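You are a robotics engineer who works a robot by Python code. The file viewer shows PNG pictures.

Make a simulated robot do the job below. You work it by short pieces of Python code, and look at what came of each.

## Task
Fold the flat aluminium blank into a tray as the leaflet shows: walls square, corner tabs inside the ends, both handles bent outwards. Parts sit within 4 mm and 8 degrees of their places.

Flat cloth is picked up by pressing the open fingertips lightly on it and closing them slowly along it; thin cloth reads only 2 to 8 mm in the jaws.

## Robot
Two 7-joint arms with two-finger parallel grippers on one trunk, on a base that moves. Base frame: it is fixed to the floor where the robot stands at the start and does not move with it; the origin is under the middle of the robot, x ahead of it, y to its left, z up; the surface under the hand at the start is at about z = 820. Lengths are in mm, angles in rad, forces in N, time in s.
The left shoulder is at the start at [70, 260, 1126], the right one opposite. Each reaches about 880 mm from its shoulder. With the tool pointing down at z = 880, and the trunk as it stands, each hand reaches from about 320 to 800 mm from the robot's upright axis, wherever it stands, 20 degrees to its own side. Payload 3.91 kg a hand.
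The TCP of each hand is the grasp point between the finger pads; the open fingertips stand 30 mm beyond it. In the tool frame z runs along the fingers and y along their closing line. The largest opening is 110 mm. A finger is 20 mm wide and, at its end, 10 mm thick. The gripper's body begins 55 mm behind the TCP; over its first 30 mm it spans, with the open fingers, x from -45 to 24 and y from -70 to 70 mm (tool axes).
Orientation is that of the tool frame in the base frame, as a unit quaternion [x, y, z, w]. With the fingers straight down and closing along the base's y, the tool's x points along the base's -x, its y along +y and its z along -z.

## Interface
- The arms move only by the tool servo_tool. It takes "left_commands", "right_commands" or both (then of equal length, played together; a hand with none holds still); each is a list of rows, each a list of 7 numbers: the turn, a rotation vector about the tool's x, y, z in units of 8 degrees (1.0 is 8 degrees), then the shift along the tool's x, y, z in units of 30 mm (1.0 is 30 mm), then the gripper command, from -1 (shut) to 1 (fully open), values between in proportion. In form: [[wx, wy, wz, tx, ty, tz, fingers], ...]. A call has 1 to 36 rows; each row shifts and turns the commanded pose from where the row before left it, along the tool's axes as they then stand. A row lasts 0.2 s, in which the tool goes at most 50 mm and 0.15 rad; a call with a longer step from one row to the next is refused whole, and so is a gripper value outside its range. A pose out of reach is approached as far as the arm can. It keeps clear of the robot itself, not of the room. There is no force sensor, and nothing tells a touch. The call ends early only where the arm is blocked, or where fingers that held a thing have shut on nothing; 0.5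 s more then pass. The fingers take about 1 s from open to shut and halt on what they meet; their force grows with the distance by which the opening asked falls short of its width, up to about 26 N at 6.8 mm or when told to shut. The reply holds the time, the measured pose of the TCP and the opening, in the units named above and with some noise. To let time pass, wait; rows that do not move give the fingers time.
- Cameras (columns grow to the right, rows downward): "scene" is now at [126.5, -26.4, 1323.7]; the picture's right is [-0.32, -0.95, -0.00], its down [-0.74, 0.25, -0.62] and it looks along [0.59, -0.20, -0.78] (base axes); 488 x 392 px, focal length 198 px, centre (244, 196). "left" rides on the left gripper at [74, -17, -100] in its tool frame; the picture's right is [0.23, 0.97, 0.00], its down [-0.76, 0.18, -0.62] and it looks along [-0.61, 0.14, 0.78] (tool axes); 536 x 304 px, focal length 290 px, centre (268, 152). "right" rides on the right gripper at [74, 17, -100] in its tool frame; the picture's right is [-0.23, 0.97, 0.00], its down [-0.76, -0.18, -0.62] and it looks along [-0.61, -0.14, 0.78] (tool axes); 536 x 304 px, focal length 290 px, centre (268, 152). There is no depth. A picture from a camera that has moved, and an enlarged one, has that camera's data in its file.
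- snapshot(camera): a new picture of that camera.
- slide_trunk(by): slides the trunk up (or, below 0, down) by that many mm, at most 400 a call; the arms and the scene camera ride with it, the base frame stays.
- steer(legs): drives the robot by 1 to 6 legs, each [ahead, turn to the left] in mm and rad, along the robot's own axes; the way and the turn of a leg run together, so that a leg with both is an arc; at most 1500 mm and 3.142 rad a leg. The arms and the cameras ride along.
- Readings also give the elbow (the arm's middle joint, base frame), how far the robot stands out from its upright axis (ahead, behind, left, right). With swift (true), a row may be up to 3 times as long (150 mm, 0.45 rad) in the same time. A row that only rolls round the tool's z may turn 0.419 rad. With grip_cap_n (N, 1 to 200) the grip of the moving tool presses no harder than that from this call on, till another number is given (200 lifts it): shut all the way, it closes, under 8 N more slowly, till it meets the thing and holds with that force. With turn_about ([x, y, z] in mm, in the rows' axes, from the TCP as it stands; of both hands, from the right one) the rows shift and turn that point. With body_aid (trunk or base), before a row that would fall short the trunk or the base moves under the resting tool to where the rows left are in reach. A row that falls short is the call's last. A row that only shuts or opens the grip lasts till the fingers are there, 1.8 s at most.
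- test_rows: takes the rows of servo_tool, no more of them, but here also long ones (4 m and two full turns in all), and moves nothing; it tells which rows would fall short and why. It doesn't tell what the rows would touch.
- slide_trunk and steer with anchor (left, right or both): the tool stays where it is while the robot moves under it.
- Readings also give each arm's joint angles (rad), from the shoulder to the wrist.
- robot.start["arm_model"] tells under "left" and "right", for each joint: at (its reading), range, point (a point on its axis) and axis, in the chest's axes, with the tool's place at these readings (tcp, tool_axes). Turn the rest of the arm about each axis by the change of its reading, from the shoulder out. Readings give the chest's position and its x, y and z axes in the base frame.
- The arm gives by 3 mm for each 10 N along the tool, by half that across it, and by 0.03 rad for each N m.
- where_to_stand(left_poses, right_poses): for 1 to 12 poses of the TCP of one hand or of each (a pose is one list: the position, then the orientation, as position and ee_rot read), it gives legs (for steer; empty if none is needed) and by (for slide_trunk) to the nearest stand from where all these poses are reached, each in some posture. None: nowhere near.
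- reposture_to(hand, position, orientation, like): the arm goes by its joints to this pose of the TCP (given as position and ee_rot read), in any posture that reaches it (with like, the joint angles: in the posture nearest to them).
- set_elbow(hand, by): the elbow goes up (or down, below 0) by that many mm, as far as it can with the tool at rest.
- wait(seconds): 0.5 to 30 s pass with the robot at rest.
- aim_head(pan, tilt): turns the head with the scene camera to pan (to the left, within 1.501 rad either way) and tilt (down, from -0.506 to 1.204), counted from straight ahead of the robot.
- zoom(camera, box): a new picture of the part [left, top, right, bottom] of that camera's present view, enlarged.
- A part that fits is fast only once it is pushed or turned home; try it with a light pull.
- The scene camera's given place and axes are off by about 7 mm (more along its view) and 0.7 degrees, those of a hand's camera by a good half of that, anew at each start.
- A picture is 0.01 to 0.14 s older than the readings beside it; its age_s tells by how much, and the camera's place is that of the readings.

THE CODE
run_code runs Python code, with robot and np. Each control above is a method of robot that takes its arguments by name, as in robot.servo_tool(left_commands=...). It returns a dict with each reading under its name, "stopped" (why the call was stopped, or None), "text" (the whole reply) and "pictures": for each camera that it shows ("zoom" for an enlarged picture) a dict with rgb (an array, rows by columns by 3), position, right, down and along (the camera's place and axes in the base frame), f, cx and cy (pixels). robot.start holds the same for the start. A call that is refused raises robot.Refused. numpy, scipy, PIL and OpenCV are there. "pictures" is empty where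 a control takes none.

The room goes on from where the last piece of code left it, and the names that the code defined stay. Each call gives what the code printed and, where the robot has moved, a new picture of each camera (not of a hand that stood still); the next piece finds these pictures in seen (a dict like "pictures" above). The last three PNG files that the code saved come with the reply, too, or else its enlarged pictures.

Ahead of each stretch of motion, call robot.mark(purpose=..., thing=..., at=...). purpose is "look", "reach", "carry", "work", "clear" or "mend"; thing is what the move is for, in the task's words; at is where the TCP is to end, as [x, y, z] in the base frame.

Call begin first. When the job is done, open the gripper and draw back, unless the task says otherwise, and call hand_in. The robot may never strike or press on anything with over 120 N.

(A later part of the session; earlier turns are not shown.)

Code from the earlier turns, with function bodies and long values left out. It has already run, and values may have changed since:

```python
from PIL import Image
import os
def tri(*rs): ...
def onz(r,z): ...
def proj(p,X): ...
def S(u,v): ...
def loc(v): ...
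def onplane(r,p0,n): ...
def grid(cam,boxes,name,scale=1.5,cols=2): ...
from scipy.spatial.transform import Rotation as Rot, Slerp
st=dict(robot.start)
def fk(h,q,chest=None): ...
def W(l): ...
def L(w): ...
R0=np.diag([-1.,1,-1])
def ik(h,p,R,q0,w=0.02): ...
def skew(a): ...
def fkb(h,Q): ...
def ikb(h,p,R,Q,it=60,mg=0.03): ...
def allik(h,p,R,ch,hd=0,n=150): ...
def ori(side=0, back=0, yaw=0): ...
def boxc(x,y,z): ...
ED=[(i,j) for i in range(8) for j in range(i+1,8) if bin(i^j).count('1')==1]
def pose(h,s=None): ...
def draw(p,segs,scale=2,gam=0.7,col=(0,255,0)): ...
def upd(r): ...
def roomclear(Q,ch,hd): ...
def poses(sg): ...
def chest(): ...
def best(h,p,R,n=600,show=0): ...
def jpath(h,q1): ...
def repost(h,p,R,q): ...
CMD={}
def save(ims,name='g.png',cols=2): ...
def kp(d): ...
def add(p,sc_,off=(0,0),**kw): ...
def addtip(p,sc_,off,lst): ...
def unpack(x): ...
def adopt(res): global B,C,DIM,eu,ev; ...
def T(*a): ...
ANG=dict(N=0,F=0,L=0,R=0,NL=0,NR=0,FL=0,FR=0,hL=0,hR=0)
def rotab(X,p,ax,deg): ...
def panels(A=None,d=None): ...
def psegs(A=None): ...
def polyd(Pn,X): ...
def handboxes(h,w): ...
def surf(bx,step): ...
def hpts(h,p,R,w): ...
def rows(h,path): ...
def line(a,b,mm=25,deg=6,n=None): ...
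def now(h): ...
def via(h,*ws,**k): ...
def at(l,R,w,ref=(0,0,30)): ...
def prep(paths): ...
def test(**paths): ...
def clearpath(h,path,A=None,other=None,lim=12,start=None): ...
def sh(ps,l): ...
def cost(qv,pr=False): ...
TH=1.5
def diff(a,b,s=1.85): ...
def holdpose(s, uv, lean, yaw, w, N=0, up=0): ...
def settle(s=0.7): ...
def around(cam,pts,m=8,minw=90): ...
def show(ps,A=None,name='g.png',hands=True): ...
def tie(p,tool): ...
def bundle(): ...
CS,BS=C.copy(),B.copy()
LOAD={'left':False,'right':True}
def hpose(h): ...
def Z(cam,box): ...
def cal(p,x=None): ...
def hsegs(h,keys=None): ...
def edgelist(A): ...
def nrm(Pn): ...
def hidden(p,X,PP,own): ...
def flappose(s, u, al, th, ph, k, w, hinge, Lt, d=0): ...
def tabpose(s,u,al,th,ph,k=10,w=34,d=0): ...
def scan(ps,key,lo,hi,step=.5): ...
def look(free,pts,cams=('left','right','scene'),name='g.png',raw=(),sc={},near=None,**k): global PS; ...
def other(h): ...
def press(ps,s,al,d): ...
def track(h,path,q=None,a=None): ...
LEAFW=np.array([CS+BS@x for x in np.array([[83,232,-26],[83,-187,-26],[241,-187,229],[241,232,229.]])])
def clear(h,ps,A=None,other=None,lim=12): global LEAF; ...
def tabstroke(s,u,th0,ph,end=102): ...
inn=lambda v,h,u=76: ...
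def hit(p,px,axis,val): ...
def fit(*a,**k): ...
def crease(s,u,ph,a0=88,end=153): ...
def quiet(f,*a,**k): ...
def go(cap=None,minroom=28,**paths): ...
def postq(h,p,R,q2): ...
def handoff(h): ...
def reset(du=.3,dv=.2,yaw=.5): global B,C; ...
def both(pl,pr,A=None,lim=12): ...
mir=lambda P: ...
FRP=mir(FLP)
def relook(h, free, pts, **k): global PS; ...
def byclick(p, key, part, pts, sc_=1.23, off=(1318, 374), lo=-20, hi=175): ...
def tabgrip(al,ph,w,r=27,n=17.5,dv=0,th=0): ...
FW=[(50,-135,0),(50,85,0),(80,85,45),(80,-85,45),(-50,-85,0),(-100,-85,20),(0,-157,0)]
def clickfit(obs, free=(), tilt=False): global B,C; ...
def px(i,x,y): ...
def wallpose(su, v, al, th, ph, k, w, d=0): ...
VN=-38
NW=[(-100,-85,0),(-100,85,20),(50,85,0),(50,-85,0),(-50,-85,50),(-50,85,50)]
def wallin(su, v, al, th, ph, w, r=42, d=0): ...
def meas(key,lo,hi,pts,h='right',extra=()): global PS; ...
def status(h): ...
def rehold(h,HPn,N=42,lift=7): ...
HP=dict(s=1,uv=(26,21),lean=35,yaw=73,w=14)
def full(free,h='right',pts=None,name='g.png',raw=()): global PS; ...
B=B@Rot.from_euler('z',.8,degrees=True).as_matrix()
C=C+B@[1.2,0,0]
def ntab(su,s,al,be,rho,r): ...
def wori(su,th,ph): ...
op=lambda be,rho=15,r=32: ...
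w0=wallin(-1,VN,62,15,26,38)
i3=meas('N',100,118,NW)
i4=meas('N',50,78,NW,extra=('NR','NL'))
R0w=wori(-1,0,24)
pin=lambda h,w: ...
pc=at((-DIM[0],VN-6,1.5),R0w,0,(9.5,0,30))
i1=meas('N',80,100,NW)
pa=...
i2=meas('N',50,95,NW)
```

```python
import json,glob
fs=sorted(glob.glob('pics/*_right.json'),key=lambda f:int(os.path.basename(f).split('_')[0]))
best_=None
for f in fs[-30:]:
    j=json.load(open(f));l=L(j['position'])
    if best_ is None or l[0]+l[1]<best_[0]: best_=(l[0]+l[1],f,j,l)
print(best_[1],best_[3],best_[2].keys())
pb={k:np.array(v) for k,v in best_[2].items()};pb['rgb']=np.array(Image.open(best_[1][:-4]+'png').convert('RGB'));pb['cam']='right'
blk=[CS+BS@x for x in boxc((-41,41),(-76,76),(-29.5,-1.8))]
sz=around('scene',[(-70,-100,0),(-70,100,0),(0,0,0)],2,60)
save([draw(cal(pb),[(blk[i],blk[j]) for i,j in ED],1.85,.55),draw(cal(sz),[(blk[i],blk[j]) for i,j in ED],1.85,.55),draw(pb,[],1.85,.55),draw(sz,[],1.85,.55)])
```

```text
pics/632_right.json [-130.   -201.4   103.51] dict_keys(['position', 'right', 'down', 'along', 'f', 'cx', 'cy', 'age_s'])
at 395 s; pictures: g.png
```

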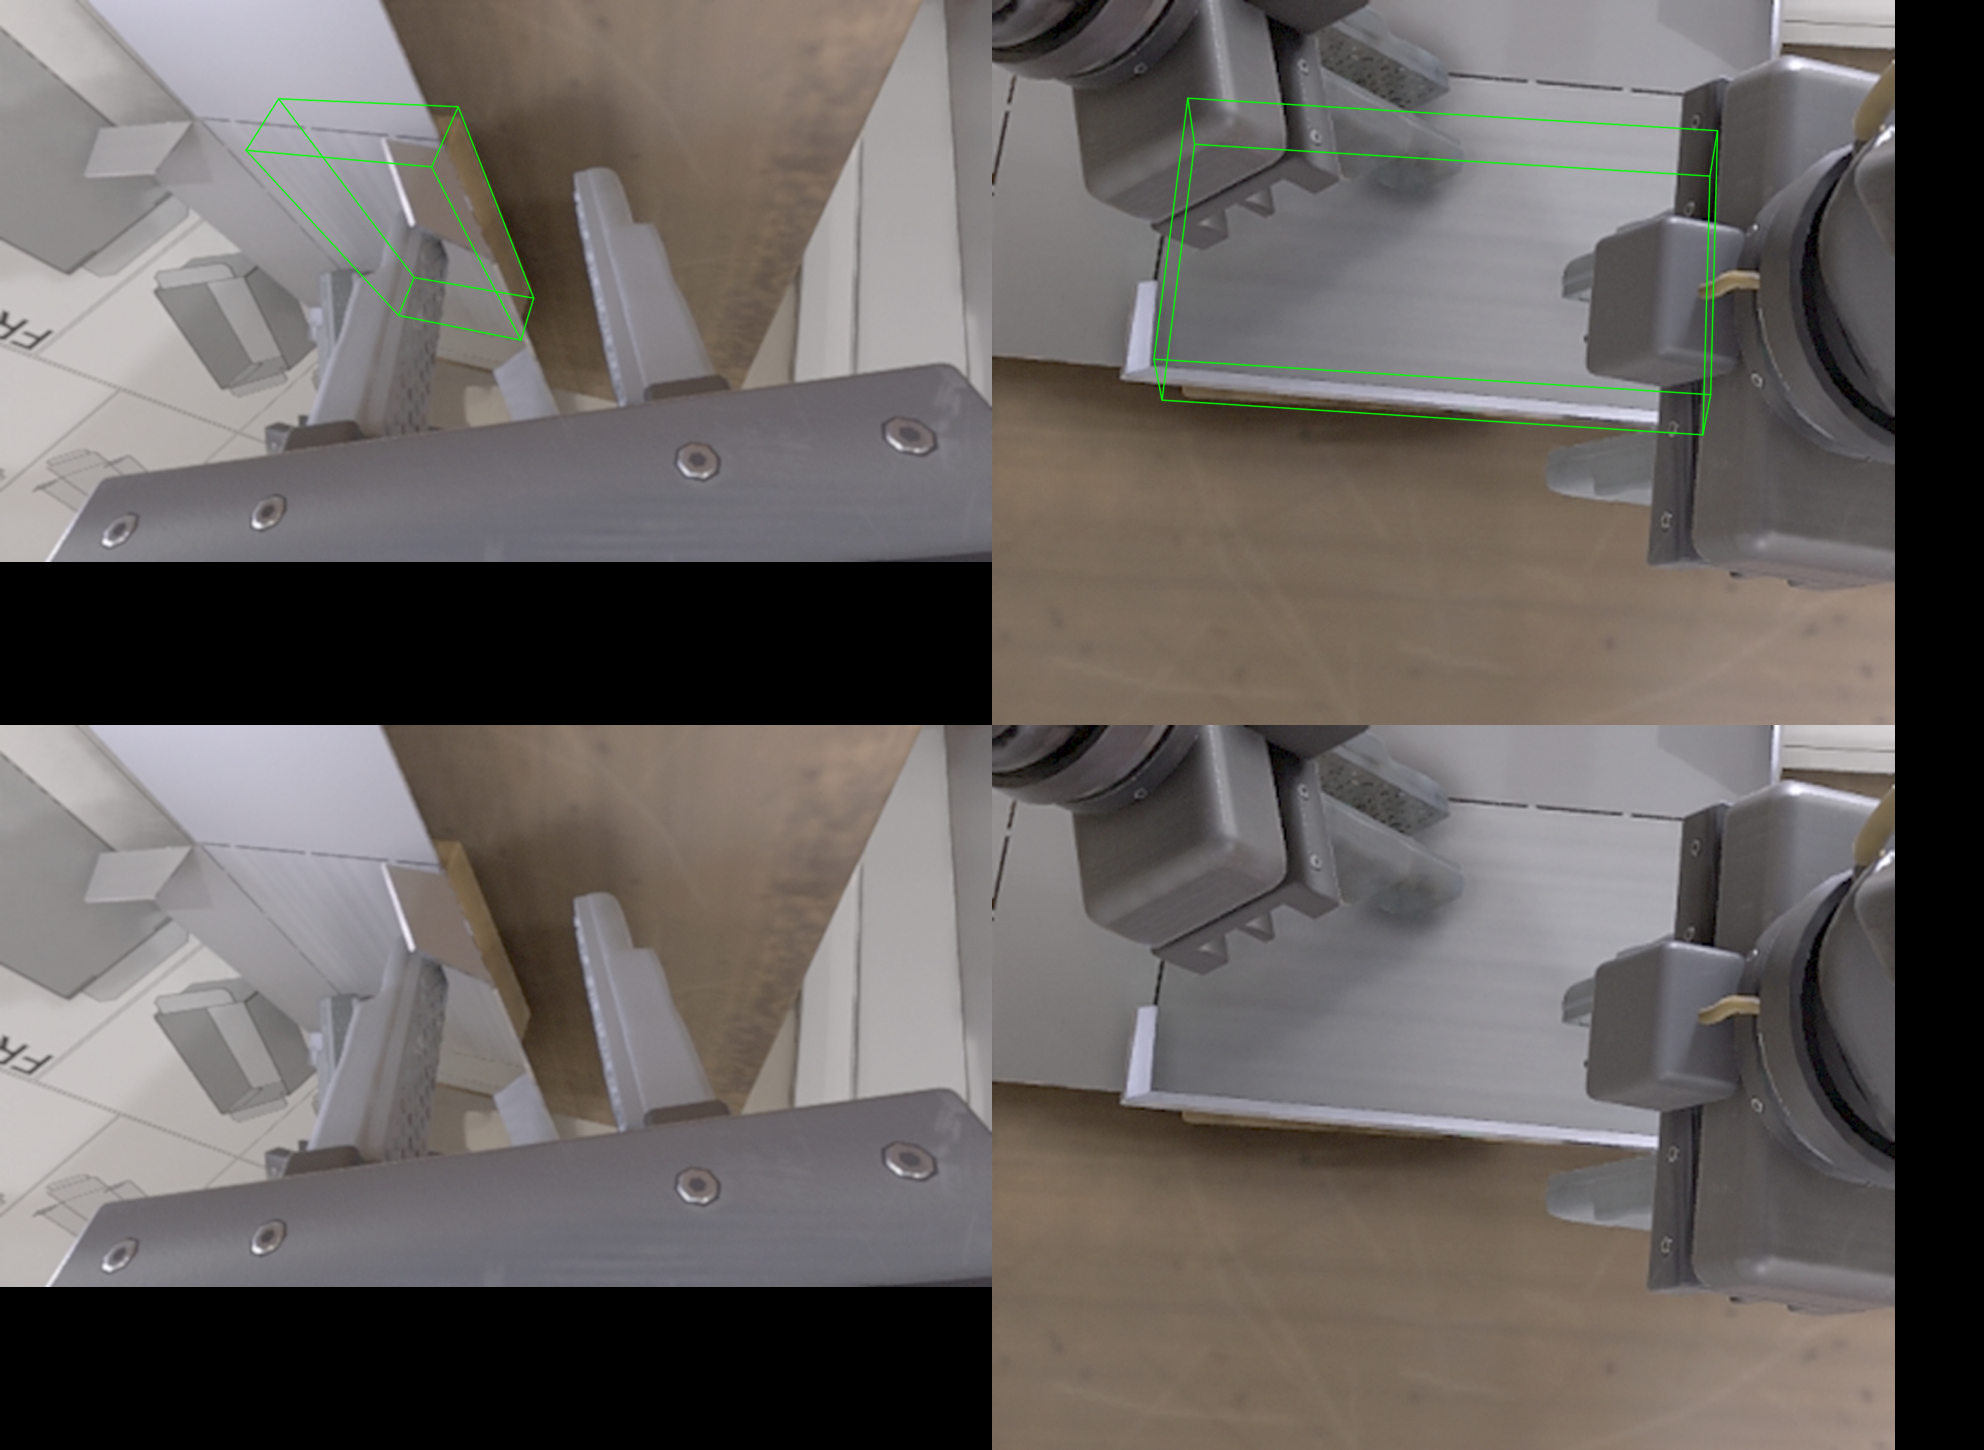

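```python
import time, inspect
print(ANG, DIM, HP)
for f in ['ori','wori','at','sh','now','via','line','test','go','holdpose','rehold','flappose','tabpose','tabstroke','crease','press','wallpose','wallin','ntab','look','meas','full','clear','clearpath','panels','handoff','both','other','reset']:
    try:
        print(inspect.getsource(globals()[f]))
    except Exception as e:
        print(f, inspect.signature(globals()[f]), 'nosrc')
s=robot.snapshot(camera='scene')
print(s['text'][:1500])
```

```text
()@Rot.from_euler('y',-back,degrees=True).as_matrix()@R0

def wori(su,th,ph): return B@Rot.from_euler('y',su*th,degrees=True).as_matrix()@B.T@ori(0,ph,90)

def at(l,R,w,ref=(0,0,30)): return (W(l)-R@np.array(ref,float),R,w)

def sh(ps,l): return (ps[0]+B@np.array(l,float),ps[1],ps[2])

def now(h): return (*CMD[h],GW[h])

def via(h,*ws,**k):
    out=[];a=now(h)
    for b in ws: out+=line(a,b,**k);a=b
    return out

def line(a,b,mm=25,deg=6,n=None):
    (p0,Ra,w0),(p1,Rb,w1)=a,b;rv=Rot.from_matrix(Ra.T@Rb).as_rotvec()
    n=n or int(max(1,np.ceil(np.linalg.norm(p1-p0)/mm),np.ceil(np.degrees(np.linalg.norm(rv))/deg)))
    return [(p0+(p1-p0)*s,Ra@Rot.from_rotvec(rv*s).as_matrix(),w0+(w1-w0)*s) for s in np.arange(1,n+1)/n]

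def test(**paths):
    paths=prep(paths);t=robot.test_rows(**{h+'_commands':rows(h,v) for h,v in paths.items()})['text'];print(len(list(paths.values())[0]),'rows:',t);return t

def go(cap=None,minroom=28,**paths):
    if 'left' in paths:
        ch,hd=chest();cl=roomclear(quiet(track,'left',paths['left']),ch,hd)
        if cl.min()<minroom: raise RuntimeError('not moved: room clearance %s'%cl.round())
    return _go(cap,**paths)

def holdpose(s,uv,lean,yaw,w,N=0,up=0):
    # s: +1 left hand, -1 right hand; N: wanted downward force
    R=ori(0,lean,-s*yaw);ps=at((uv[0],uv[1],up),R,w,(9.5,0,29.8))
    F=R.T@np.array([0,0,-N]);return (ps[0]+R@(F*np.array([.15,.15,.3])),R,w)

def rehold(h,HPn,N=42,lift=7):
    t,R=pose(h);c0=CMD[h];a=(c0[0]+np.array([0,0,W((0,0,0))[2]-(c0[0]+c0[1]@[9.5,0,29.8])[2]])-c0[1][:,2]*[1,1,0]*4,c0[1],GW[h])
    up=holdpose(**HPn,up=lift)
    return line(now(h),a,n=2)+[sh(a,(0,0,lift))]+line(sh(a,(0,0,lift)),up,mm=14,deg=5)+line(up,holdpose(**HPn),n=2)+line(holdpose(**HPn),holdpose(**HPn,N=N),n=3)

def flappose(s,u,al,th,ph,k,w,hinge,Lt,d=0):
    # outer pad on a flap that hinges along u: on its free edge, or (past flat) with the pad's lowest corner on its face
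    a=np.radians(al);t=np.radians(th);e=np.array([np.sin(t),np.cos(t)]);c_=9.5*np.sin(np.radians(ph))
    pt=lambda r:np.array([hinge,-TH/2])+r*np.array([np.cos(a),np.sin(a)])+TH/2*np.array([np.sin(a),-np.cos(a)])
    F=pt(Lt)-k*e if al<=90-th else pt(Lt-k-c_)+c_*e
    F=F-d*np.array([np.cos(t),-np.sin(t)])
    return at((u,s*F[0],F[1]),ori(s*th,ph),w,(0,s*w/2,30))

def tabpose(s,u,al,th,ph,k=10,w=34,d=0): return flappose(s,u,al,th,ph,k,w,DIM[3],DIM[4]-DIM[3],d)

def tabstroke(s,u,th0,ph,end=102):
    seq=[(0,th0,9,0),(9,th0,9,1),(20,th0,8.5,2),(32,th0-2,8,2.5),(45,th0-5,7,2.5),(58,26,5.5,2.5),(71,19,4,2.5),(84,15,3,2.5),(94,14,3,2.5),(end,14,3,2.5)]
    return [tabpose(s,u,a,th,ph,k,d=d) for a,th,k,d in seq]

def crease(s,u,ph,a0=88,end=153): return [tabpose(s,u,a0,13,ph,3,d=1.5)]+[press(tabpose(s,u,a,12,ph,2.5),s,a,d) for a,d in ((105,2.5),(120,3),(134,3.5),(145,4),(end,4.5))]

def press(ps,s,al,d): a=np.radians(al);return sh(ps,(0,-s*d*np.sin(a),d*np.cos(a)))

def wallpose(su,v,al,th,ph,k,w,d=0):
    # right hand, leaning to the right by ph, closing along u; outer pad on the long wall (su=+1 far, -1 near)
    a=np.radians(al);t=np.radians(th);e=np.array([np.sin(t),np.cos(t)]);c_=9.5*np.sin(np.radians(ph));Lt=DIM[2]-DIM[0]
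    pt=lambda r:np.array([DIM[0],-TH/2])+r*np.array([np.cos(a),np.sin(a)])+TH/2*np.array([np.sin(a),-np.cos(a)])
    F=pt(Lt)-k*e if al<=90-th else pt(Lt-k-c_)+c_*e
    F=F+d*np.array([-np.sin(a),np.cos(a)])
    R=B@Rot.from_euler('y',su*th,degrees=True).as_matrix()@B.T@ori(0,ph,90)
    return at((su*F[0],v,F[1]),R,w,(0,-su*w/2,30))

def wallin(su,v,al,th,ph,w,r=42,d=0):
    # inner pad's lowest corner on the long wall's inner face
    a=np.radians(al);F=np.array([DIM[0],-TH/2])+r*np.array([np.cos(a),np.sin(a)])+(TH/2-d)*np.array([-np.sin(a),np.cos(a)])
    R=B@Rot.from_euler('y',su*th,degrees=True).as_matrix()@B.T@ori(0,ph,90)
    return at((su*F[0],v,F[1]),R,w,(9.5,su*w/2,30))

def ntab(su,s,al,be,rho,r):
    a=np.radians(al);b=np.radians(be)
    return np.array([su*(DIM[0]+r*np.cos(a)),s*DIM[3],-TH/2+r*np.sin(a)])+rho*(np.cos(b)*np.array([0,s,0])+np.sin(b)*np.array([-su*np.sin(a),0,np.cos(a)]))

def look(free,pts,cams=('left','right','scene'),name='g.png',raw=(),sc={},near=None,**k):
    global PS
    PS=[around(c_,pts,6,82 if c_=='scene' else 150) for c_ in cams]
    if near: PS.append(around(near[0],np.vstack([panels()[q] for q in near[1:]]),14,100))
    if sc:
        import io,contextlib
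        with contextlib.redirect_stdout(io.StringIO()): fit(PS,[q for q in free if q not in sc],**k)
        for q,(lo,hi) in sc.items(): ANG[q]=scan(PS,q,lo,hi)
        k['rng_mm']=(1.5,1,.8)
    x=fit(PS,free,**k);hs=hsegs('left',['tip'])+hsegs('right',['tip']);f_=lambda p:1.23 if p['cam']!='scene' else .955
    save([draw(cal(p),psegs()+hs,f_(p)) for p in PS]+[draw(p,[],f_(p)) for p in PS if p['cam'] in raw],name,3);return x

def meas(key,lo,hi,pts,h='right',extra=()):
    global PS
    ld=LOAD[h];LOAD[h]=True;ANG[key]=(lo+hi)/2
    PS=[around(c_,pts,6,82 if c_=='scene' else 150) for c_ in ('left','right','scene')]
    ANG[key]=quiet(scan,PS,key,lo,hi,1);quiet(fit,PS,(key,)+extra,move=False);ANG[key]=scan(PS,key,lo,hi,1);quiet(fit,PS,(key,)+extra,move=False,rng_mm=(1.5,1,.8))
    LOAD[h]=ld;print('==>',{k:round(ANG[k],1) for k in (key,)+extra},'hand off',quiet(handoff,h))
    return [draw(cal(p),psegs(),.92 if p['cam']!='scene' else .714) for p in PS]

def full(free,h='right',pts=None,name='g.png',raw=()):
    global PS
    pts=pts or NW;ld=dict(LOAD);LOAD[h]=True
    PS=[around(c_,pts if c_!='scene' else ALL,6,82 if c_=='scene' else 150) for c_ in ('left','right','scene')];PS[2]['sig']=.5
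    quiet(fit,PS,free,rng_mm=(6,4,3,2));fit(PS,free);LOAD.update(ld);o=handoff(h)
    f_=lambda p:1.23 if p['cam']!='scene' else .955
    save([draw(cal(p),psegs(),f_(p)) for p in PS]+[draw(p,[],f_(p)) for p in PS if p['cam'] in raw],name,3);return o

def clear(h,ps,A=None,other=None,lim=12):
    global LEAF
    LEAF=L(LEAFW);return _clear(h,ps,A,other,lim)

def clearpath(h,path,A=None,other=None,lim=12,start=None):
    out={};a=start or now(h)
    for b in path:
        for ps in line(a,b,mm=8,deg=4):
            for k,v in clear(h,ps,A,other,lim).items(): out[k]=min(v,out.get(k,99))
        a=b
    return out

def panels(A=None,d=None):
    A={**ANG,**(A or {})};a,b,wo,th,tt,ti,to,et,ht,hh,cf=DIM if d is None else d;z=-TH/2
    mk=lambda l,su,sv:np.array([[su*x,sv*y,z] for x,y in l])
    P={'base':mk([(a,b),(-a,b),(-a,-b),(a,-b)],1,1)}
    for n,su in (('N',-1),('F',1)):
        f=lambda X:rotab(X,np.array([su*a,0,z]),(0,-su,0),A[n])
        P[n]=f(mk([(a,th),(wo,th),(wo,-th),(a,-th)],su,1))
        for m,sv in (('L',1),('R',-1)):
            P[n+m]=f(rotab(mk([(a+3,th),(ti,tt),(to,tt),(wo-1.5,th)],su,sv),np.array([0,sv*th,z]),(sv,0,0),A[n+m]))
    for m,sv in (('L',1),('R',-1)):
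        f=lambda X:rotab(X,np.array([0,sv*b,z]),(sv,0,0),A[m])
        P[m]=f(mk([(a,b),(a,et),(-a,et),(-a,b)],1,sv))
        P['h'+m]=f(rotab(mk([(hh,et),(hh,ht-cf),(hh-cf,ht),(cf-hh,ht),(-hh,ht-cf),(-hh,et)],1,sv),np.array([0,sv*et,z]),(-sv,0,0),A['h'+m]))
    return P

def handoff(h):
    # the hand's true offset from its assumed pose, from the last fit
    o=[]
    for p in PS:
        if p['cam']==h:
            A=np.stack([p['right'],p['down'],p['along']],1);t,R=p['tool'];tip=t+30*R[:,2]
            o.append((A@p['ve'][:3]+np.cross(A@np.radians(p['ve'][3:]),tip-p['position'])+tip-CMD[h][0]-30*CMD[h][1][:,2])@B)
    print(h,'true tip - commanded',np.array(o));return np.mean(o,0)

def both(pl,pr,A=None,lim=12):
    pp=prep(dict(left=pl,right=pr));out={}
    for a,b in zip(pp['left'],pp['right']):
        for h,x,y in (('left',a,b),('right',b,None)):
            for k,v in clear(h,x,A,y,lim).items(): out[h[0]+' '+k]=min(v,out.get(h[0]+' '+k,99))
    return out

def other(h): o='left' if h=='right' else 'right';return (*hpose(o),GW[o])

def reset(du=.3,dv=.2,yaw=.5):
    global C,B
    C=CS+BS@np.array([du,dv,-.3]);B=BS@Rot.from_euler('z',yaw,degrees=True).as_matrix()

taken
at 395 s; pictures: none, as the robot has not moved
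```

```python
print({k:round(v,1) for k,v in ANG.items()}, np.round(DIM,1), HP)
ps=[robot.snapshot(camera=c)['pictures'][c] for c in ('scene','left','right')]
from PIL import Image
ims=[Image.fromarray(p['rgb']).resize((int(p['rgb'].shape[1]*1.8),int(p['rgb'].shape[0]*1.8)),Image.LANCZOS) for p in ps]
Wd=Image.new('RGB',(1930,1260));Wd.paste(ims[0],(0,0));Wd.paste(ims[1],(0,710));Wd.paste(ims[2],(965,710));Wd.save('a.png')
```

```text
{'N': 63.1, 'F': 10.6, 'L': 0, 'R': 0, 'NL': 92.5, 'NR': 61.4, 'FL': 93, 'FR': 91.6, 'hL': 0, 'hR': 0} [ 49.7  84.1  99.3  82.5 106.6  59.3  91.3 135.  156.5  39.8   6.1] {'s': 1, 'uv': (26, 21), 'lean': 35, 'yaw': 73, 'w': 14}
at 395 s; pictures: a.png
```

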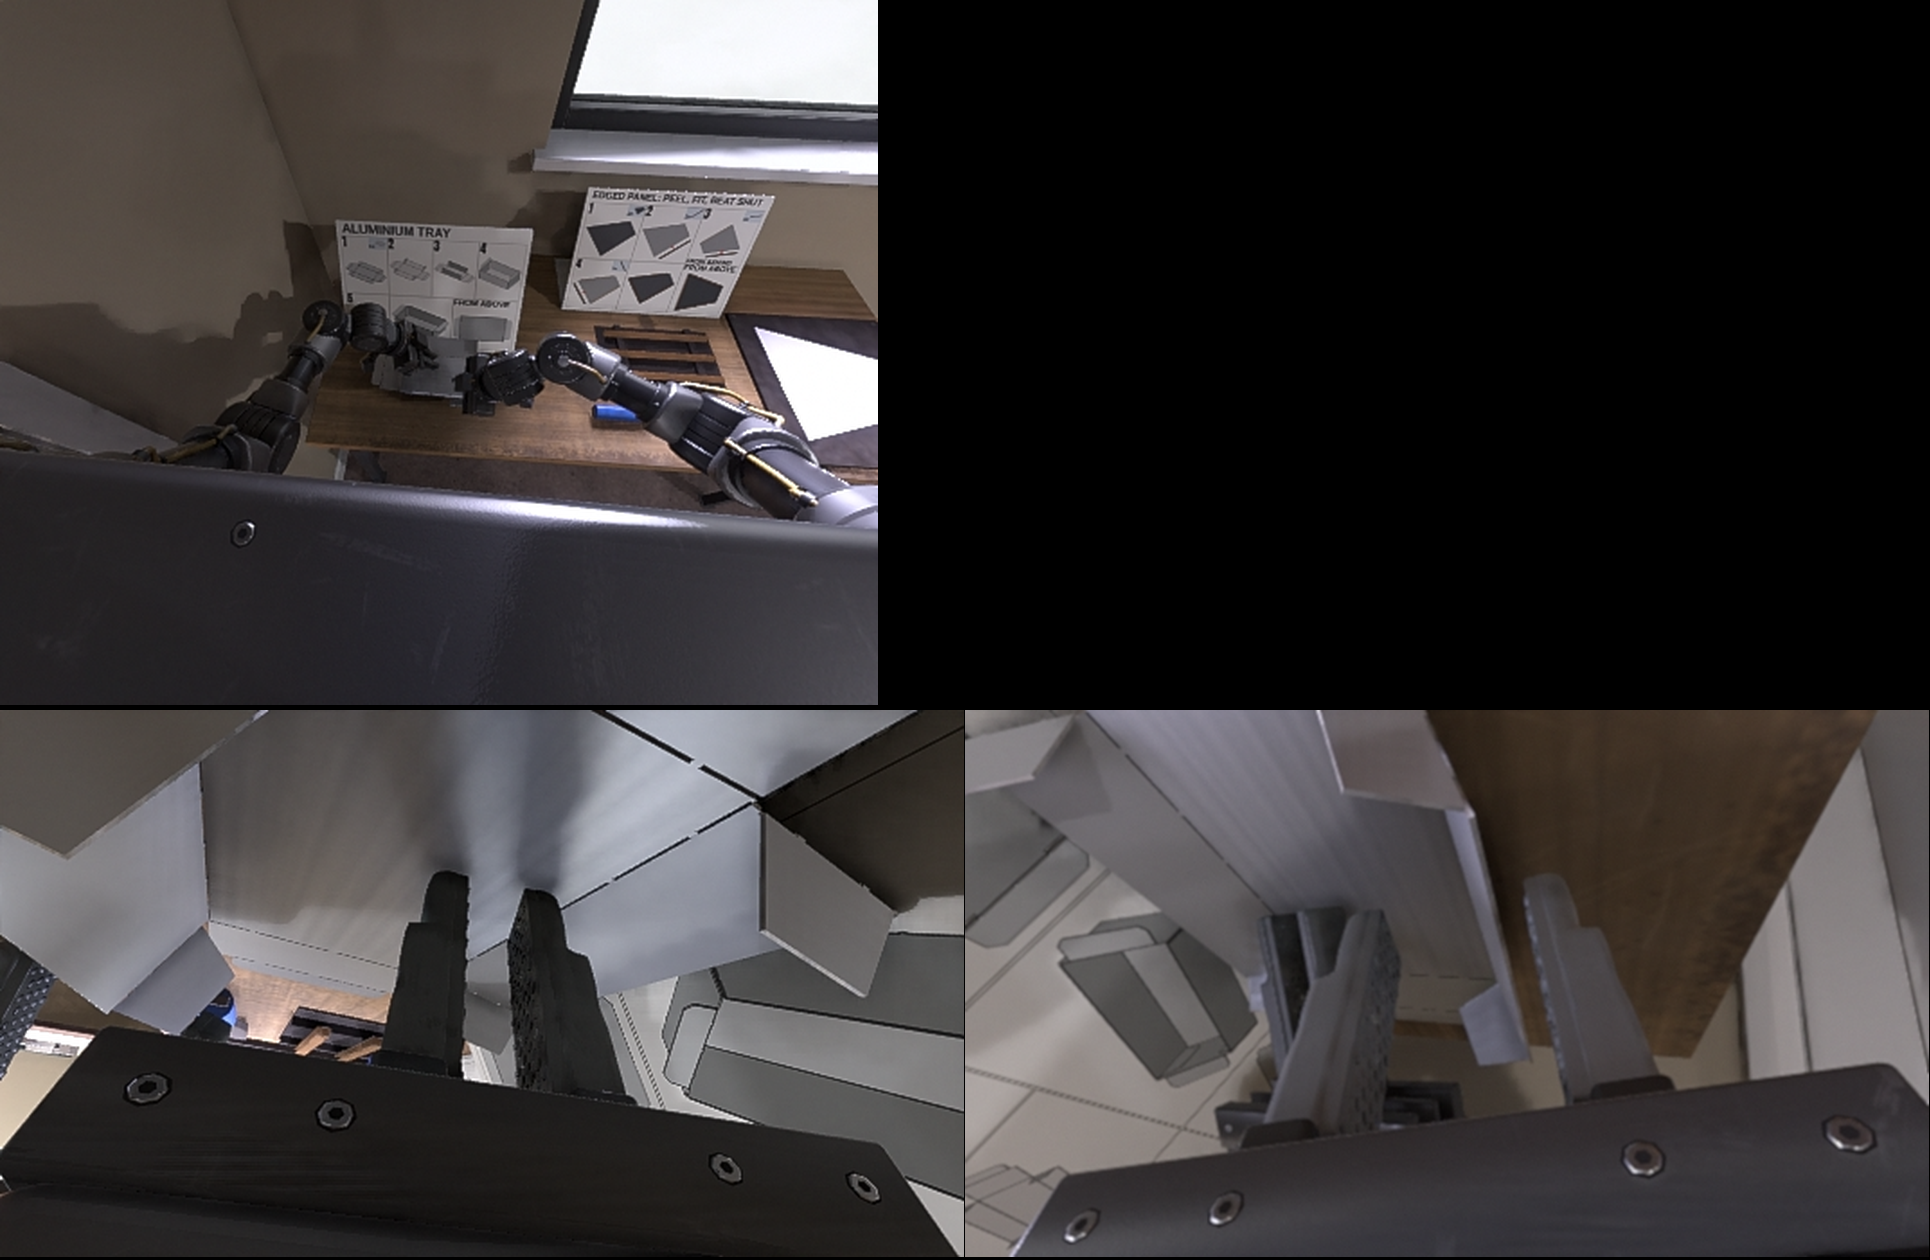

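```python
print(L(LEAFW).round(1))
```

```text
[[  73.3  241.7  -25.7]
 [  85.6 -177.1  -25.7]
 [ 243.6 -172.4  229.3]
 [ 231.2  246.4  229.3]]
at 395 s; pictures: none, as the robot has not moved
```

```python
SG={'left':1,'right':-1}
def wR(h,su,th,ph): return B@Rot.from_euler('y',su*th,degrees=True).as_matrix()@B.T@ori(0,ph,-90*SG[h])
def wout(h,su,v,al,th,ph,k,w,d=0):
    a=np.radians(al);t=np.radians(th);e=np.array([np.sin(t),np.cos(t)]);c_=9.5*np.sin(np.radians(ph));Lt=DIM[2]-DIM[0]
    pt=lambda r:np.array([DIM[0],-TH/2])+r*np.array([np.cos(a),np.sin(a)])+TH/2*np.array([np.sin(a),-np.cos(a)])
    F=pt(Lt)-k*e if al<=90-th else pt(Lt-k-c_)+c_*e
    F=F+d*np.array([-np.sin(a),np.cos(a)])
    return at((su*F[0],v,F[1]),wR(h,su,th,ph),w,(0,SG[h]*su*w/2,30))
def win(h,su,v,al,th,ph,w,r=42,d=0):
    a=np.radians(al);F=np.array([DIM[0],-TH/2])+r*np.array([np.cos(a),np.sin(a)])+(TH/2-d)*np.array([-np.sin(a),np.cos(a)])
    return at((su*F[0],v,F[1]),wR(h,su,th,ph),w,(9.5,-SG[h]*su*w/2,30))
print(st['left_joint angles'],st['right_joint angles'])
for su in (-1,1):
    P=[wout('left',su,38,a,15 if (su<0 or a>80) else 0,26,4,30) for a in (10 if su>0 else 60,60,90,120,157)]
    print(su);track('left',P)
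for name,P in (('end L',[flappose(1,0,a,th,10,6,30,DIM[1],DIM[8]-DIM[1]) for a,th in ((0,35),(30,30),(70,20))]+[at((0,45,25),ori(t,10),2) for t in (30,45,60)]),):
    print(name);track('left',P)
```

```text
[0.398, 0.07, -0.234, 1.183, -1.175, -0.799, 0.075] [0.616, 0.365, -1.175, 1.73, -0.937, -0.805, 0.618]
-1
end q [ 0.33  0.15 -0.34  1.48 -1.22 -0.93 -0.05] elbow [-281.  275.  219.] room [ 4.  4. 20. 31. 37.]
1
end q [ 0.85  0.18 -0.96  0.85 -1.41 -0.27  0.43] elbow [-134.  274.  331.] room [97. 85. 87. 63. 56.]
end L
end q [ 0.39  0.35 -0.51  1.16 -1.06  0.    1.54] elbow [-270.  345.  242.] room [ 13. -11. -23.  -3. -17. -15.]
at 395 s; pictures: none, as the robot has not moved
```

```python
am=robot.start['arm_model']['left']
for k,v in am.items(): print(k,v)
ch,hd=chest();Rz=Rot.from_euler('z',hd).as_matrix()
for h in CMD: print(h,L(fkb(h,np.array(st[h+'_joint angles'])[None])[2][0]@Rz.T+ch).round())
for su in (-1,1):
    P=[wout('left',su,38,a,15 if (su<0 or a>80) else 0,26,4,30) for a in (10 if su>0 else 60,60,90,120,157)]
    for q2 in (-.15,-.3):
        q=postq('left',*P[0][:2],q2);print(su,q);track('left',P,q,P[0])
```

```text
at [2.63021, -0.122, -2.43142, 1.47707, -0.58853, 1.12661, -2.99987]
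range [[-1.15192, 2.96706], [-0.40143, 2.56563], [-2.56563, 2.56563], [0.03491, 2.51327], [-1.46608, 1.46608], [-2.00713, 2.00713], [-3.00197, 3.00197]]
point [[69.8, 188.0, 0.0], [69.8, 260.4, 0.0], [125.0, 246.5, 98.3], [272.9, 194.3, 314.0], [440.5, 40.2, 259.1], [509.8, 30.3, 225.8], [509.8, 30.3, 170.8]]
axis [[0.0, -1.0, 0.0002], [-0.8721, 0.0001, 0.4893], [-0.4856, 0.1216, -0.8657], [0.6138, 0.7526, -0.2386], [-0.4253, 0.0605, -0.903], [0.1412, 0.99, -0.0001], [-0.0002, 0.0002, 1.0]]
slides [False, False, False, False, False, False, False]
tcp [509.8, 30.3, 35.8]
tool_axes [[-1.0, -0.0001, -0.0002], [-0.0001, 1.0, -0.0002], [0.0002, -0.0002, -1.0]]
left [[-428.  154.  566.]
 [-429.  226.  566.]
 [-385.  235.  461.]
 [-255.  248.  229.]
 [ -26.  212.  195.]
 [  -9.  137.  184.]
 [  -0.  106.  139.]]
right [[-423. -222.  566.]
 [-422. -294.  566.]
 [-360. -334.  479.]
 [-201. -399.  276.]
 [ -88. -194.  270.]
 [-112. -130.  233.]
 [-100. -107.  185.]]
-1 [ 0.23  0.21 -0.39  1.74 -1.36 -0.95  0.22]
end q [ 0.35  0.19 -0.4   1.48 -1.19 -0.89 -0.  ] elbow [-276.  286.  223.] room [-2. -2. 16. 29. 35.]
-1 [ 0.24  0.21 -0.39  1.74 -1.36 -0.95  0.22]
end q [ 0.35  0.19 -0.41  1.48 -1.19 -0.89 -0.  ] elbow [-276.  286.  223.] room [-2. -2. 16. 28. 35.]
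1 [ 0.59 -0.17  0.27  0.81 -0.86 -1.35 -0.87]
end q [ 0.54 -0.36  0.7   1.02 -1.1  -1.88 -0.76] elbow [-222.  113.  268.] room [119. 119. 119. 119. 119.]
1 [ 0.53 -0.29  0.36  0.97 -0.32 -1.49 -1.43]
end q [ 0.42 -0.37  0.37  1.21 -0.24 -1.85 -1.42] elbow [-256.  102.  251.] room [119. 119. 119. 119. 119.]
at 395 s; pictures: none, as the robot has not moved
```

```python
def options(h,ps,n=400):
    ch,hd=chest();Q,mg,el=allik(h,ps[0],ps[1],ch,hd,n)
    if not len(Q): print('none');return
    ok=(Q[:,0]<1.6)&(mg>.06)&(np.abs(Q[:,2])<1.6);Q,mg,el=Q[ok],mg[ok],el[ok]
    if not len(Q): print('none ok');return
    o=np.argsort(el[:,1]);rc=roomclear(Q,ch,hd) if h=='left' else 0*mg
    for i in o[np.linspace(0,len(o)-1,4).astype(int)]: print('   ',Q[i].round(2),round(mg[i],2),el[i].round(),rc[i].round())
for nm,ps in (('N side25',at((-70,38,40),ori(25,15),2)),('N side25 deep',at((-10,38,18),ori(25,15),2)),('N yaw45',at((-70,38,40),ori(0,32,-50),2)),('N yaw45 deep',at((-10,38,18),ori(0,32,-50),2)),
              ('end 0',flappose(1,0,0,35,10,6,30,DIM[1],DIM[8]-DIM[1])),('end 70',flappose(1,0,70,20,10,6,30,DIM[1],DIM[8]-DIM[1])),('end 30',at((0,45,25),ori(30,10),2)),('end 60',at((0,60,35),ori(60,10),2)),('end 60b',at((0,60,35),ori(60,30),2))):
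    print(nm);options('left',ps)
```

```text
N side25
    [ 0.18  0.17 -0.35  1.78 -1.36 -1.04  1.86] 0.1 [-335.  283.  202.] -3.0
    [ 0.25  0.29 -0.53  1.8  -1.25 -0.96  1.96] 0.22 [-315.  319.  216.] -14.0
    [ 0.5   0.49 -1.03  1.83 -0.97 -0.8   2.18] 0.5 [-250.  382.  269.] -52.0
    [ 0.81  0.55 -1.52  1.85 -0.71 -0.7   2.39] 0.62 [-184.  401.  334.] -71.0
N side25 deep
    [ 0.16 -0.18  0.14  1.53 -1.16 -1.28  1.09] 0.23 [-338.  165.  202.] 107.0
    [ 0.35  0.25 -0.54  1.55 -1.09 -0.88  1.74] 0.37 [-280.  306.  226.] 22.0
    [ 0.57  0.42 -1.02  1.58 -0.9  -0.68  2.03] 0.57 [-225.  361.  275.] -31.0
    [ 0.89  0.48 -1.58  1.61 -0.64 -0.52  2.31] 0.69 [-160.  379.  345.] -49.0
N yaw45
    [-0.04 -0.3   0.25  1.83 -1.24 -1.33  0.07] 0.1 [-413.  120.  201.] 119.0
    [ 0.14  0.27 -0.49  1.85 -1.05 -1.01  0.79] 0.41 [-352.  316.  205.] -36.0
    [ 0.37  0.48 -0.92  1.87 -0.84 -0.89  1.04] 0.62 [-289.  380.  248.] -50.0
    [ 0.76  0.57 -1.53  1.89 -0.56 -0.79  1.33] 0.62 [-200.  408.  324.] -78.0
N yaw45 deep
    [ 0.04 -0.34  0.24  1.64 -0.7  -1.31 -0.46] 0.06 [-382.  107.  208.] 119.0
    [ 0.26  0.25 -0.52  1.61 -0.92 -0.92  0.64] 0.54 [-309.  306.  214.] -4.0
    [ 0.44  0.41 -0.89  1.63 -0.8  -0.78  0.9 ] 0.67 [-262.  357.  251.] -27.0
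    [ 0.78  0.51 -1.48  1.66 -0.56 -0.63  1.24] 0.86 [-185.  387.  323.] -57.0
end 0
    [ 0.43 -0.34  0.53  1.32  1.25 -1.72 -1.59] 0.06 [-253.  118.  247.] 87.0
    [ 0.35  0.38 -0.3   1.31 -1.26 -0.52  1.54] 0.21 [-282.  359.  241.] -29.0
    [ 0.52  0.59 -0.87  1.39 -0.94 -0.24  1.8 ] 0.53 [-251.  421.  292.] -91.0
    [ 0.87  0.69 -1.58  1.46 -0.53 -0.04  2.12] 0.88 [-195.  448.  364.] -118.0
end 70
    [ 0.17 -0.34  0.16  1.74  0.04 -1.73 -0.16] 0.06 [-338.  105.  217.] 119.0
    [ 0.61  0.41 -0.75  1.61 -1.39 -0.71  2.19] 0.08 [-209.  362.  287.] -32.0
    [ 0.72  0.49 -0.99  1.64 -1.24 -0.61  2.27] 0.22 [-190.  385.  317.] -55.0
    [ 1.03  0.56 -1.54  1.69 -0.92 -0.42  2.46] 0.54 [-142.  406.  393.] -76.0
end 30
    [ 0.34  0.12 -0.23  1.4  -1.35 -0.89  1.63] 0.12 [-274.  268.  221.] 47.0
    [ 0.48  0.34 -0.68  1.46 -1.13 -0.63  1.87] 0.33 [-241.  335.  254.] -5.0
    [ 0.63  0.44 -1.02  1.49 -0.96 -0.48  2.04] 0.51 [-210.  368.  290.] -38.0
    [ 0.92  0.51 -1.56  1.54 -0.66 -0.31  2.29] 0.71 [-156.  387.  356.] -57.0
end 60
    [ 0.33  0.17  0.01  1.08 -1.41 -0.34  1.33] 0.06 [-280.  293.  223.] 28.0
    [ 0.37  0.37 -0.45  1.19 -1.12 -0.01  1.55] 0.35 [-274.  353.  243.] -23.0
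    [ 0.53  0.55 -0.99  1.3  -0.72  0.23  1.84] 0.75 [-247.  405.  284.] -75.0
    [ 0.76  0.63 -1.54  1.35 -0.28  0.33  2.14] 0.86 [-206.  426.  332.] -96.0
end 60b
    [ 0.13 -0.2   0.61  1.34 -1.4  -0.67  0.99] 0.06 [-354.  171.  198.] 73.0
    [ 0.05  0.16 -0.05  1.45 -0.97 -0.26  1.32] 0.5 [-381.  287.  194.] -15.0
    [ 0.19  0.5  -0.7   1.52 -0.45 -0.04  1.68] 0.9 [-343.  392.  235.] -62.0
    [ 0.61  0.67 -1.57  1.54  0.15  0.    2.09] 0.91 [-251.  439.  306.] -109.0
at 395 s; pictures: none, as the robot has not moved
```

```python
LOAD['right']=False
def tabin(su,s,al,be,R,w,ph,k=8,r=27,d=0,y=0):
    # lower side / lowest corner of the fingers on a tab's inner face
    b=np.radians(be);p_=np.radians(ph);Lt=DIM[4]-DIM[3];pt=lambda rho:rho*np.array([np.cos(b),np.sin(b)])+(TH/2-d)*np.array([-np.sin(b),np.cos(b)])
    P=pt(Lt)-k*np.array([np.sin(p_),np.cos(p_)]) if be>90-ph else pt(Lt-k)
    return at(ntab(su,s,al,np.degrees(np.arctan2(P[1],P[0])),np.linalg.norm(P),r),R,w,(9.7,y,30))
def where(): return ((C-CS)@BS).round(1),round(float(Rot.from_matrix(BS.T@B).as_euler('xyz',degrees=True)[2]),1)
print(where())
Rr=wR('right',1,-10,25)
hov=sh(tabin(1,-1,10,92,Rr,2,25,d=-5),(-13,7.5,22))
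a1=sh(now('right'),(0,-4,24))
pR=via('right',a1,mm=12)+line(a1,hov,mm=17,deg=5)
dl=(-13.6,7.8,0)
h15=holdpose(**HP,N=15)
pL=via('left',h15,n=3)+line(h15,sh(h15,dl),n=5)+line(sh(h15,dl),sh(holdpose(**HP,N=42),(-12.8,7.3,0)),n=3)
print(len(pR),len(pL),clearpath('right',pR,other=other('right')),both(pL,pR))
test(left=pL,right=pR);track('left',pL)
```

```text
(array([ 2.6, -7.4, -0.3]), -1.7)
11 11 {'tip+1:N': 3.1} {'l tip+1:base': -0.7, 'l tip+1:F': 4.6, 'l tip-1:base': -0.7, 'r tip+1:N': 3.8, 'l body:N': 8.2, 'l body:NL': 10.4, 'l fin+1:base': 12.0, 'l fin-1:base': 12.0}
11 rows: every row is in reach
end q [ 0.36  0.08 -0.24  1.21 -1.15 -0.81  0.07] elbow [-267.  250.  223.] room [76. 76. 77. 74. 71. 68. 65. 62. 63. 63. 64.]
at 395 s; pictures: scene
```

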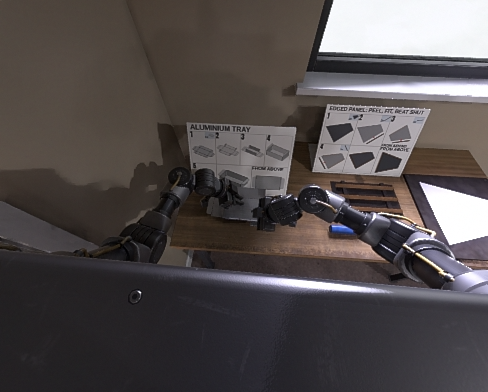

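```python
robot.mark(purpose='work',thing='blank: draw it away from the leaflet',at=pL[-1][0].tolist())
go(left=pL,right=pR)
C=C+B@np.array([-12.8,7.3,0])
o=full(('F','N','FR'),'right',FW,raw=());print(where(),{k:round(v,1) for k,v in ANG.items()})
```

```text
fit n=283 rms 0.60 shift [ 3.04 -0.5  -0.03 -0.    0.01  0.2 ] {'F': '10.5+-0.4', 'N': '62.0+-0.3', 'FR': '92.3+-2.4'}
   left 101 [ 0.75 -0.42 -0.22 -0.06  0.18 -0.06]
   right 56 [ 0.32  0.26 -0.02 -0.02 -0.18 -0.04]
   scene 126 [ 0.08 -0.02 -0.11 -0.02  0.09  0.04]
   from start [ 1.39 -7.53 -0.33] -1.4
right true tip - commanded [[-1.57  1.44  0.38]]
(array([ 1.4, -7.5, -0.3]), -1.4) {'N': 62.0, 'F': 10.5, 'L': 0, 'R': 0, 'NL': 92.5, 'NR': 61.4, 'FL': 93, 'FR': 92.3, 'hL': 0, 'hR': 0}
at 397 s; pictures: scene, right, left, g.png
```

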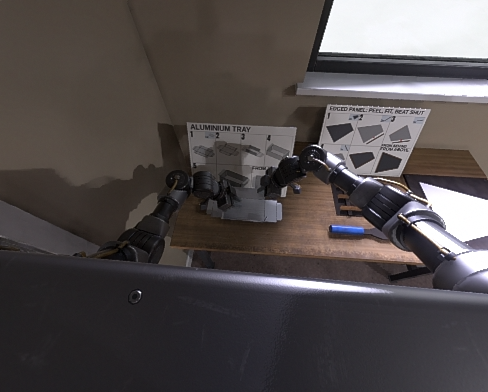

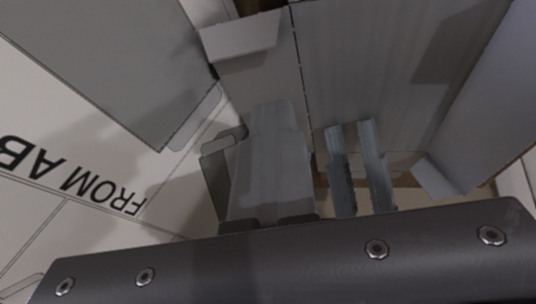

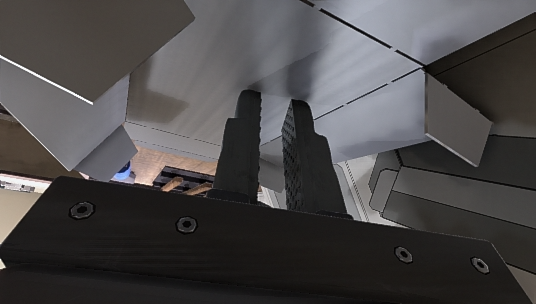

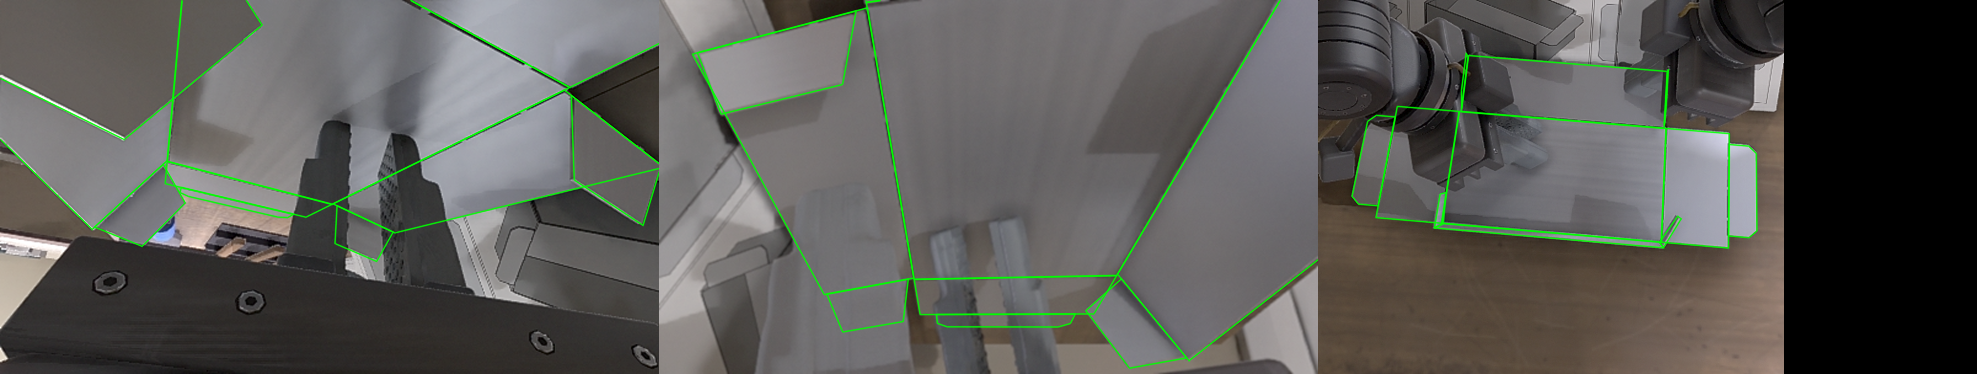

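```python
CMD['right']=(CMD['right'][0]+B@(.6*o),CMD['right'][1])
def Rl(ax,a): return Rot.from_euler(ax,a,degrees=True).as_matrix()
def tabgrip(su,s,al,be,w,rho=7,r=26,back=0):
    R=B@Rl('y',-su*al)@Rl('x',-s*(90-be))@Rl('y',-back)@R0
    return at(ntab(su,s,al,be,rho,r),R,w)
# where the holder now is on the blank
hp0=holdpose(**HP,N=42);d_=(CMD['left'][0]-hp0[0])@B;HP['uv']=(HP['uv'][0]+d_[0],HP['uv'][1]+d_[1]);print(HP,d_)
g0=tabgrip(1,-1,10.5,92,22,rho=34);g1=tabgrip(1,-1,10.5,92,22)
pR=via('right',g0,deg=8)+line(g0,g1,n=3)
print(len(pR),clearpath('right',pR,other=other('right')));test(right=pR);track('right',pR)
print(clear('right',tabgrip(1,-1,10.5,42,1.5),{'FR':42},other('right')))
```

```text
{'s': 1, 'uv': (np.float64(14.610747116142933), np.float64(28.34994914422269)), 'lean': 35, 'yaw': 73, 'w': 14} [-11.39   7.35   0.  ]
15 {'tip-1:FR': 10.3, 'tip+1:FR': 10.1, 'tip+1:F': 5.5}
15 rows: every row is in reach
end q [ 0.73 -0.   -0.77  0.95 -1.09 -1.19  1.75] elbow [-156. -265.  298.] room 
{'tip+1:F': 6.3, 'tip+1:FR': 0.0, 'fin+1:FR': 10.1, 'tip-1:F': 6.3, 'tip-1:FR': -0.0, 'fin-1:FR': 10.1}
at 397 s; pictures: scene
```

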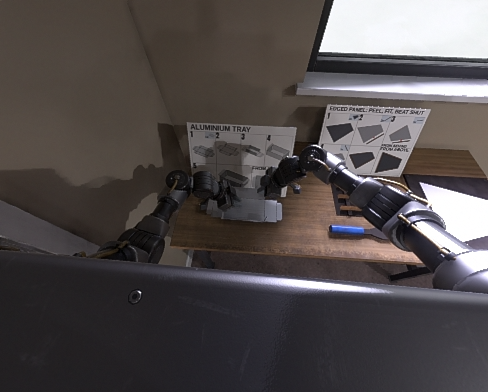

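```python
robot.mark(purpose='reach',thing='far right corner tab',at=g1[0].tolist())
go(right=pR)
o=full(('F','FR'),'right',FRP,raw=('right',));print(where(),{k:round(v,1) for k,v in ANG.items()})
```

```text
fit n=293 rms 0.56 shift [-0.01  0.03 -0.09 -0.   -0.    0.05] {'F': '11.0+-0.4', 'FR': '90.8+-0.8'}
   left 92 [ 1.27 -0.42 -0.3  -0.01  0.16 -0.01]
   right 64 [-0.4   1.14 -2.02  0.   -0.08  0.04]
   scene 137 [ 0.08 -0.02 -0.07 -0.01  0.07  0.06]
   from start [ 1.78 -7.13 -0.39] -1.4
right true tip - commanded [[-0.54  1.38  1.82]]
(array([ 1.8, -7.1, -0.3]), -1.4) {'N': 62.0, 'F': 11.0, 'L': 0, 'R': 0, 'NL': 92.5, 'NR': 61.4, 'FL': 93, 'FR': 90.8, 'hL': 0, 'hR': 0}
at 401 s; pictures: scene, right, g.png
```

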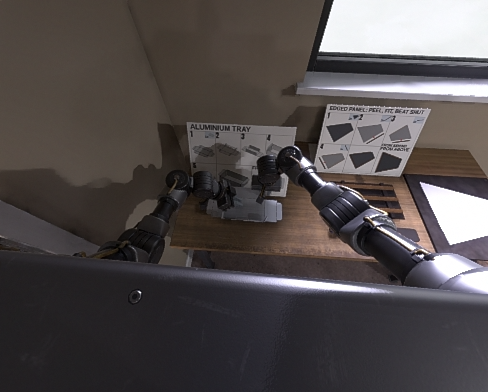

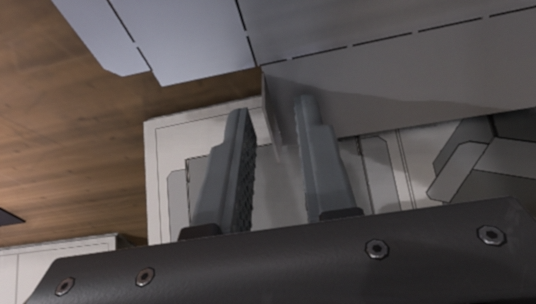

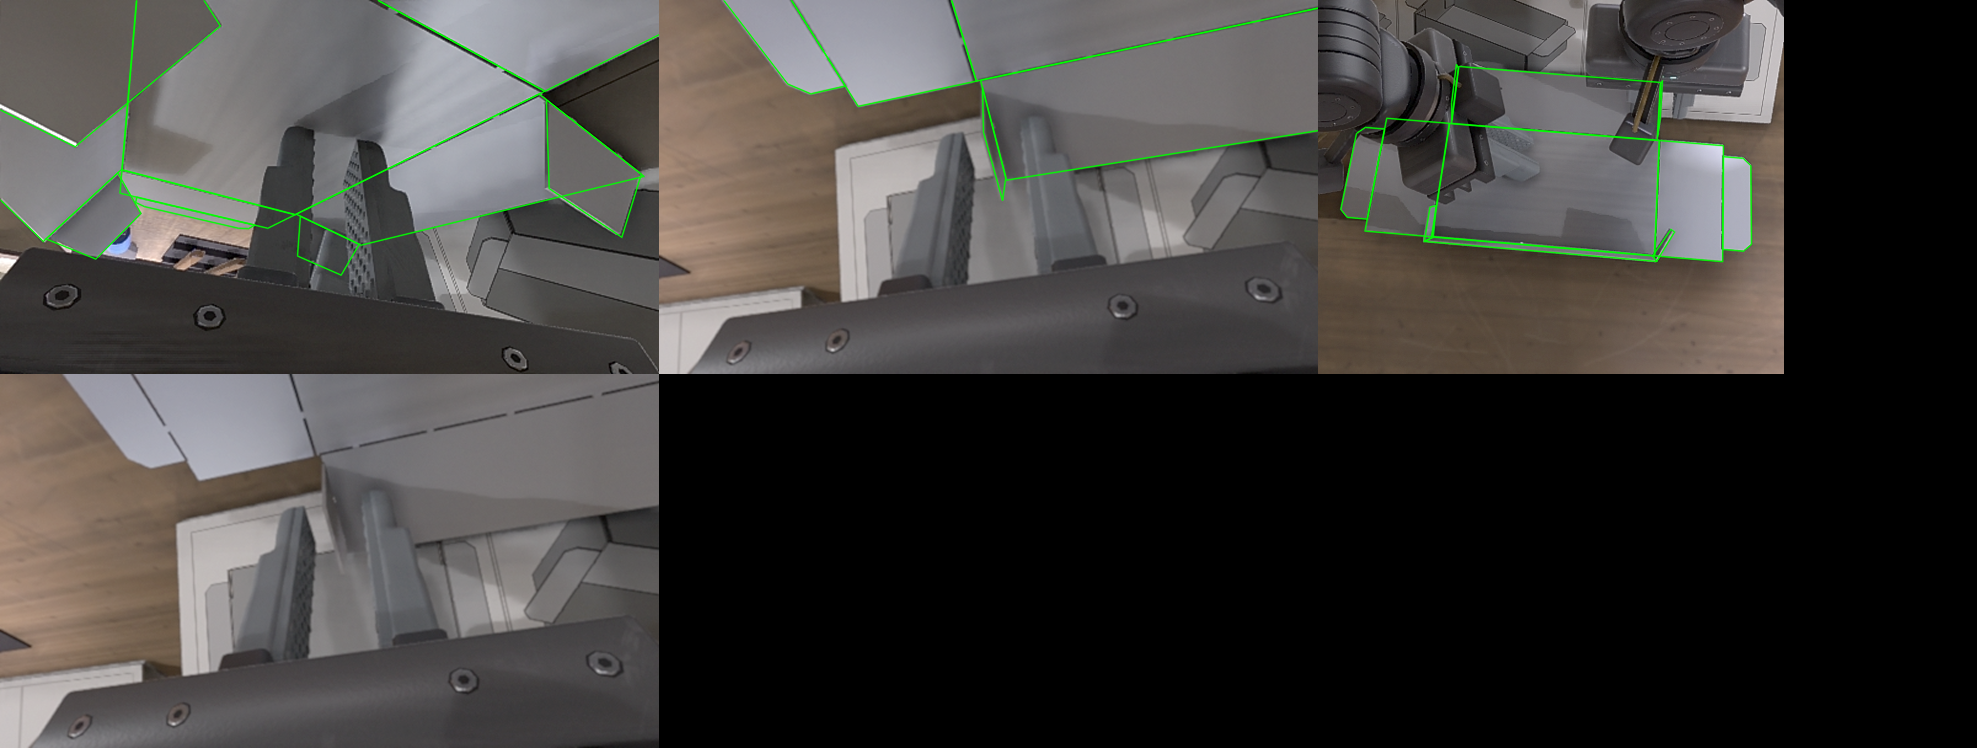

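```python
CMD['right']=(CMD['right'][0]+B@(.8*o),CMD['right'][1])
g1=tabgrip(1,-1,10.8,91,22);g2=tabgrip(1,-1,10.8,91,0)
Co,Bo=C.copy(),B.copy()
hup=holdpose(**HP,up=3)
pL=via('left',holdpose(**HP),n=2)+[hup]
reset(-10.5,0,0)
HP=dict(s=1,uv=(24,21),lean=35,yaw=73,w=14)
g3=tabgrip(1,-1,10.8,91,0)
pR=[g2]*4+line(g2,sh(g3,(-.8,0,0)),n=5)+[g3]
pL=pL+line(hup,holdpose(**HP,up=3),n=7)+[holdpose(**HP)]+line(holdpose(**HP),holdpose(**HP,N=32),n=3)
robot.mark(purpose='carry',thing='blank: draw it away from the leaflet',at=g3[0].tolist())
go(right=[g1,g2]);print(st['right_gripper_width'])
go(left=pL,right=pR)
o=full(('F','FR'),'right',FW);print(where(),{k:round(v,1) for k,v in ANG.items()},st['right_gripper_width'])
```

```text
0.4
fit n=281 rms 0.59 shift [-0.07 -0.03 -0.08 -0.01 -0.01  0.01] {'F': '11.0+-0.4', 'FR': '90.4+-1.2'}
   left 92 [0.57 0.39 0.1  0.1  0.11 0.07]
   right 56 [ 0.02  0.27 -1.74  0.04 -0.07 -0.04]
   scene 133 [ 0.04 -0.07 -0.02 -0.01  0.    0.04]
   from start [-8.46 -0.7  -0.38] -0.17
right true tip - commanded [[ 1.64 -0.94  0.82]]
(array([-8.5, -0.7, -0.3]), -0.2) {'N': 62.0, 'F': 11.0, 'L': 0, 'R': 0, 'NL': 92.5, 'NR': 61.4, 'FL': 93, 'FR': 90.4, 'hL': 0, 'hR': 0} 0.4
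at 405 s; pictures: scene, right, left, g.png
```

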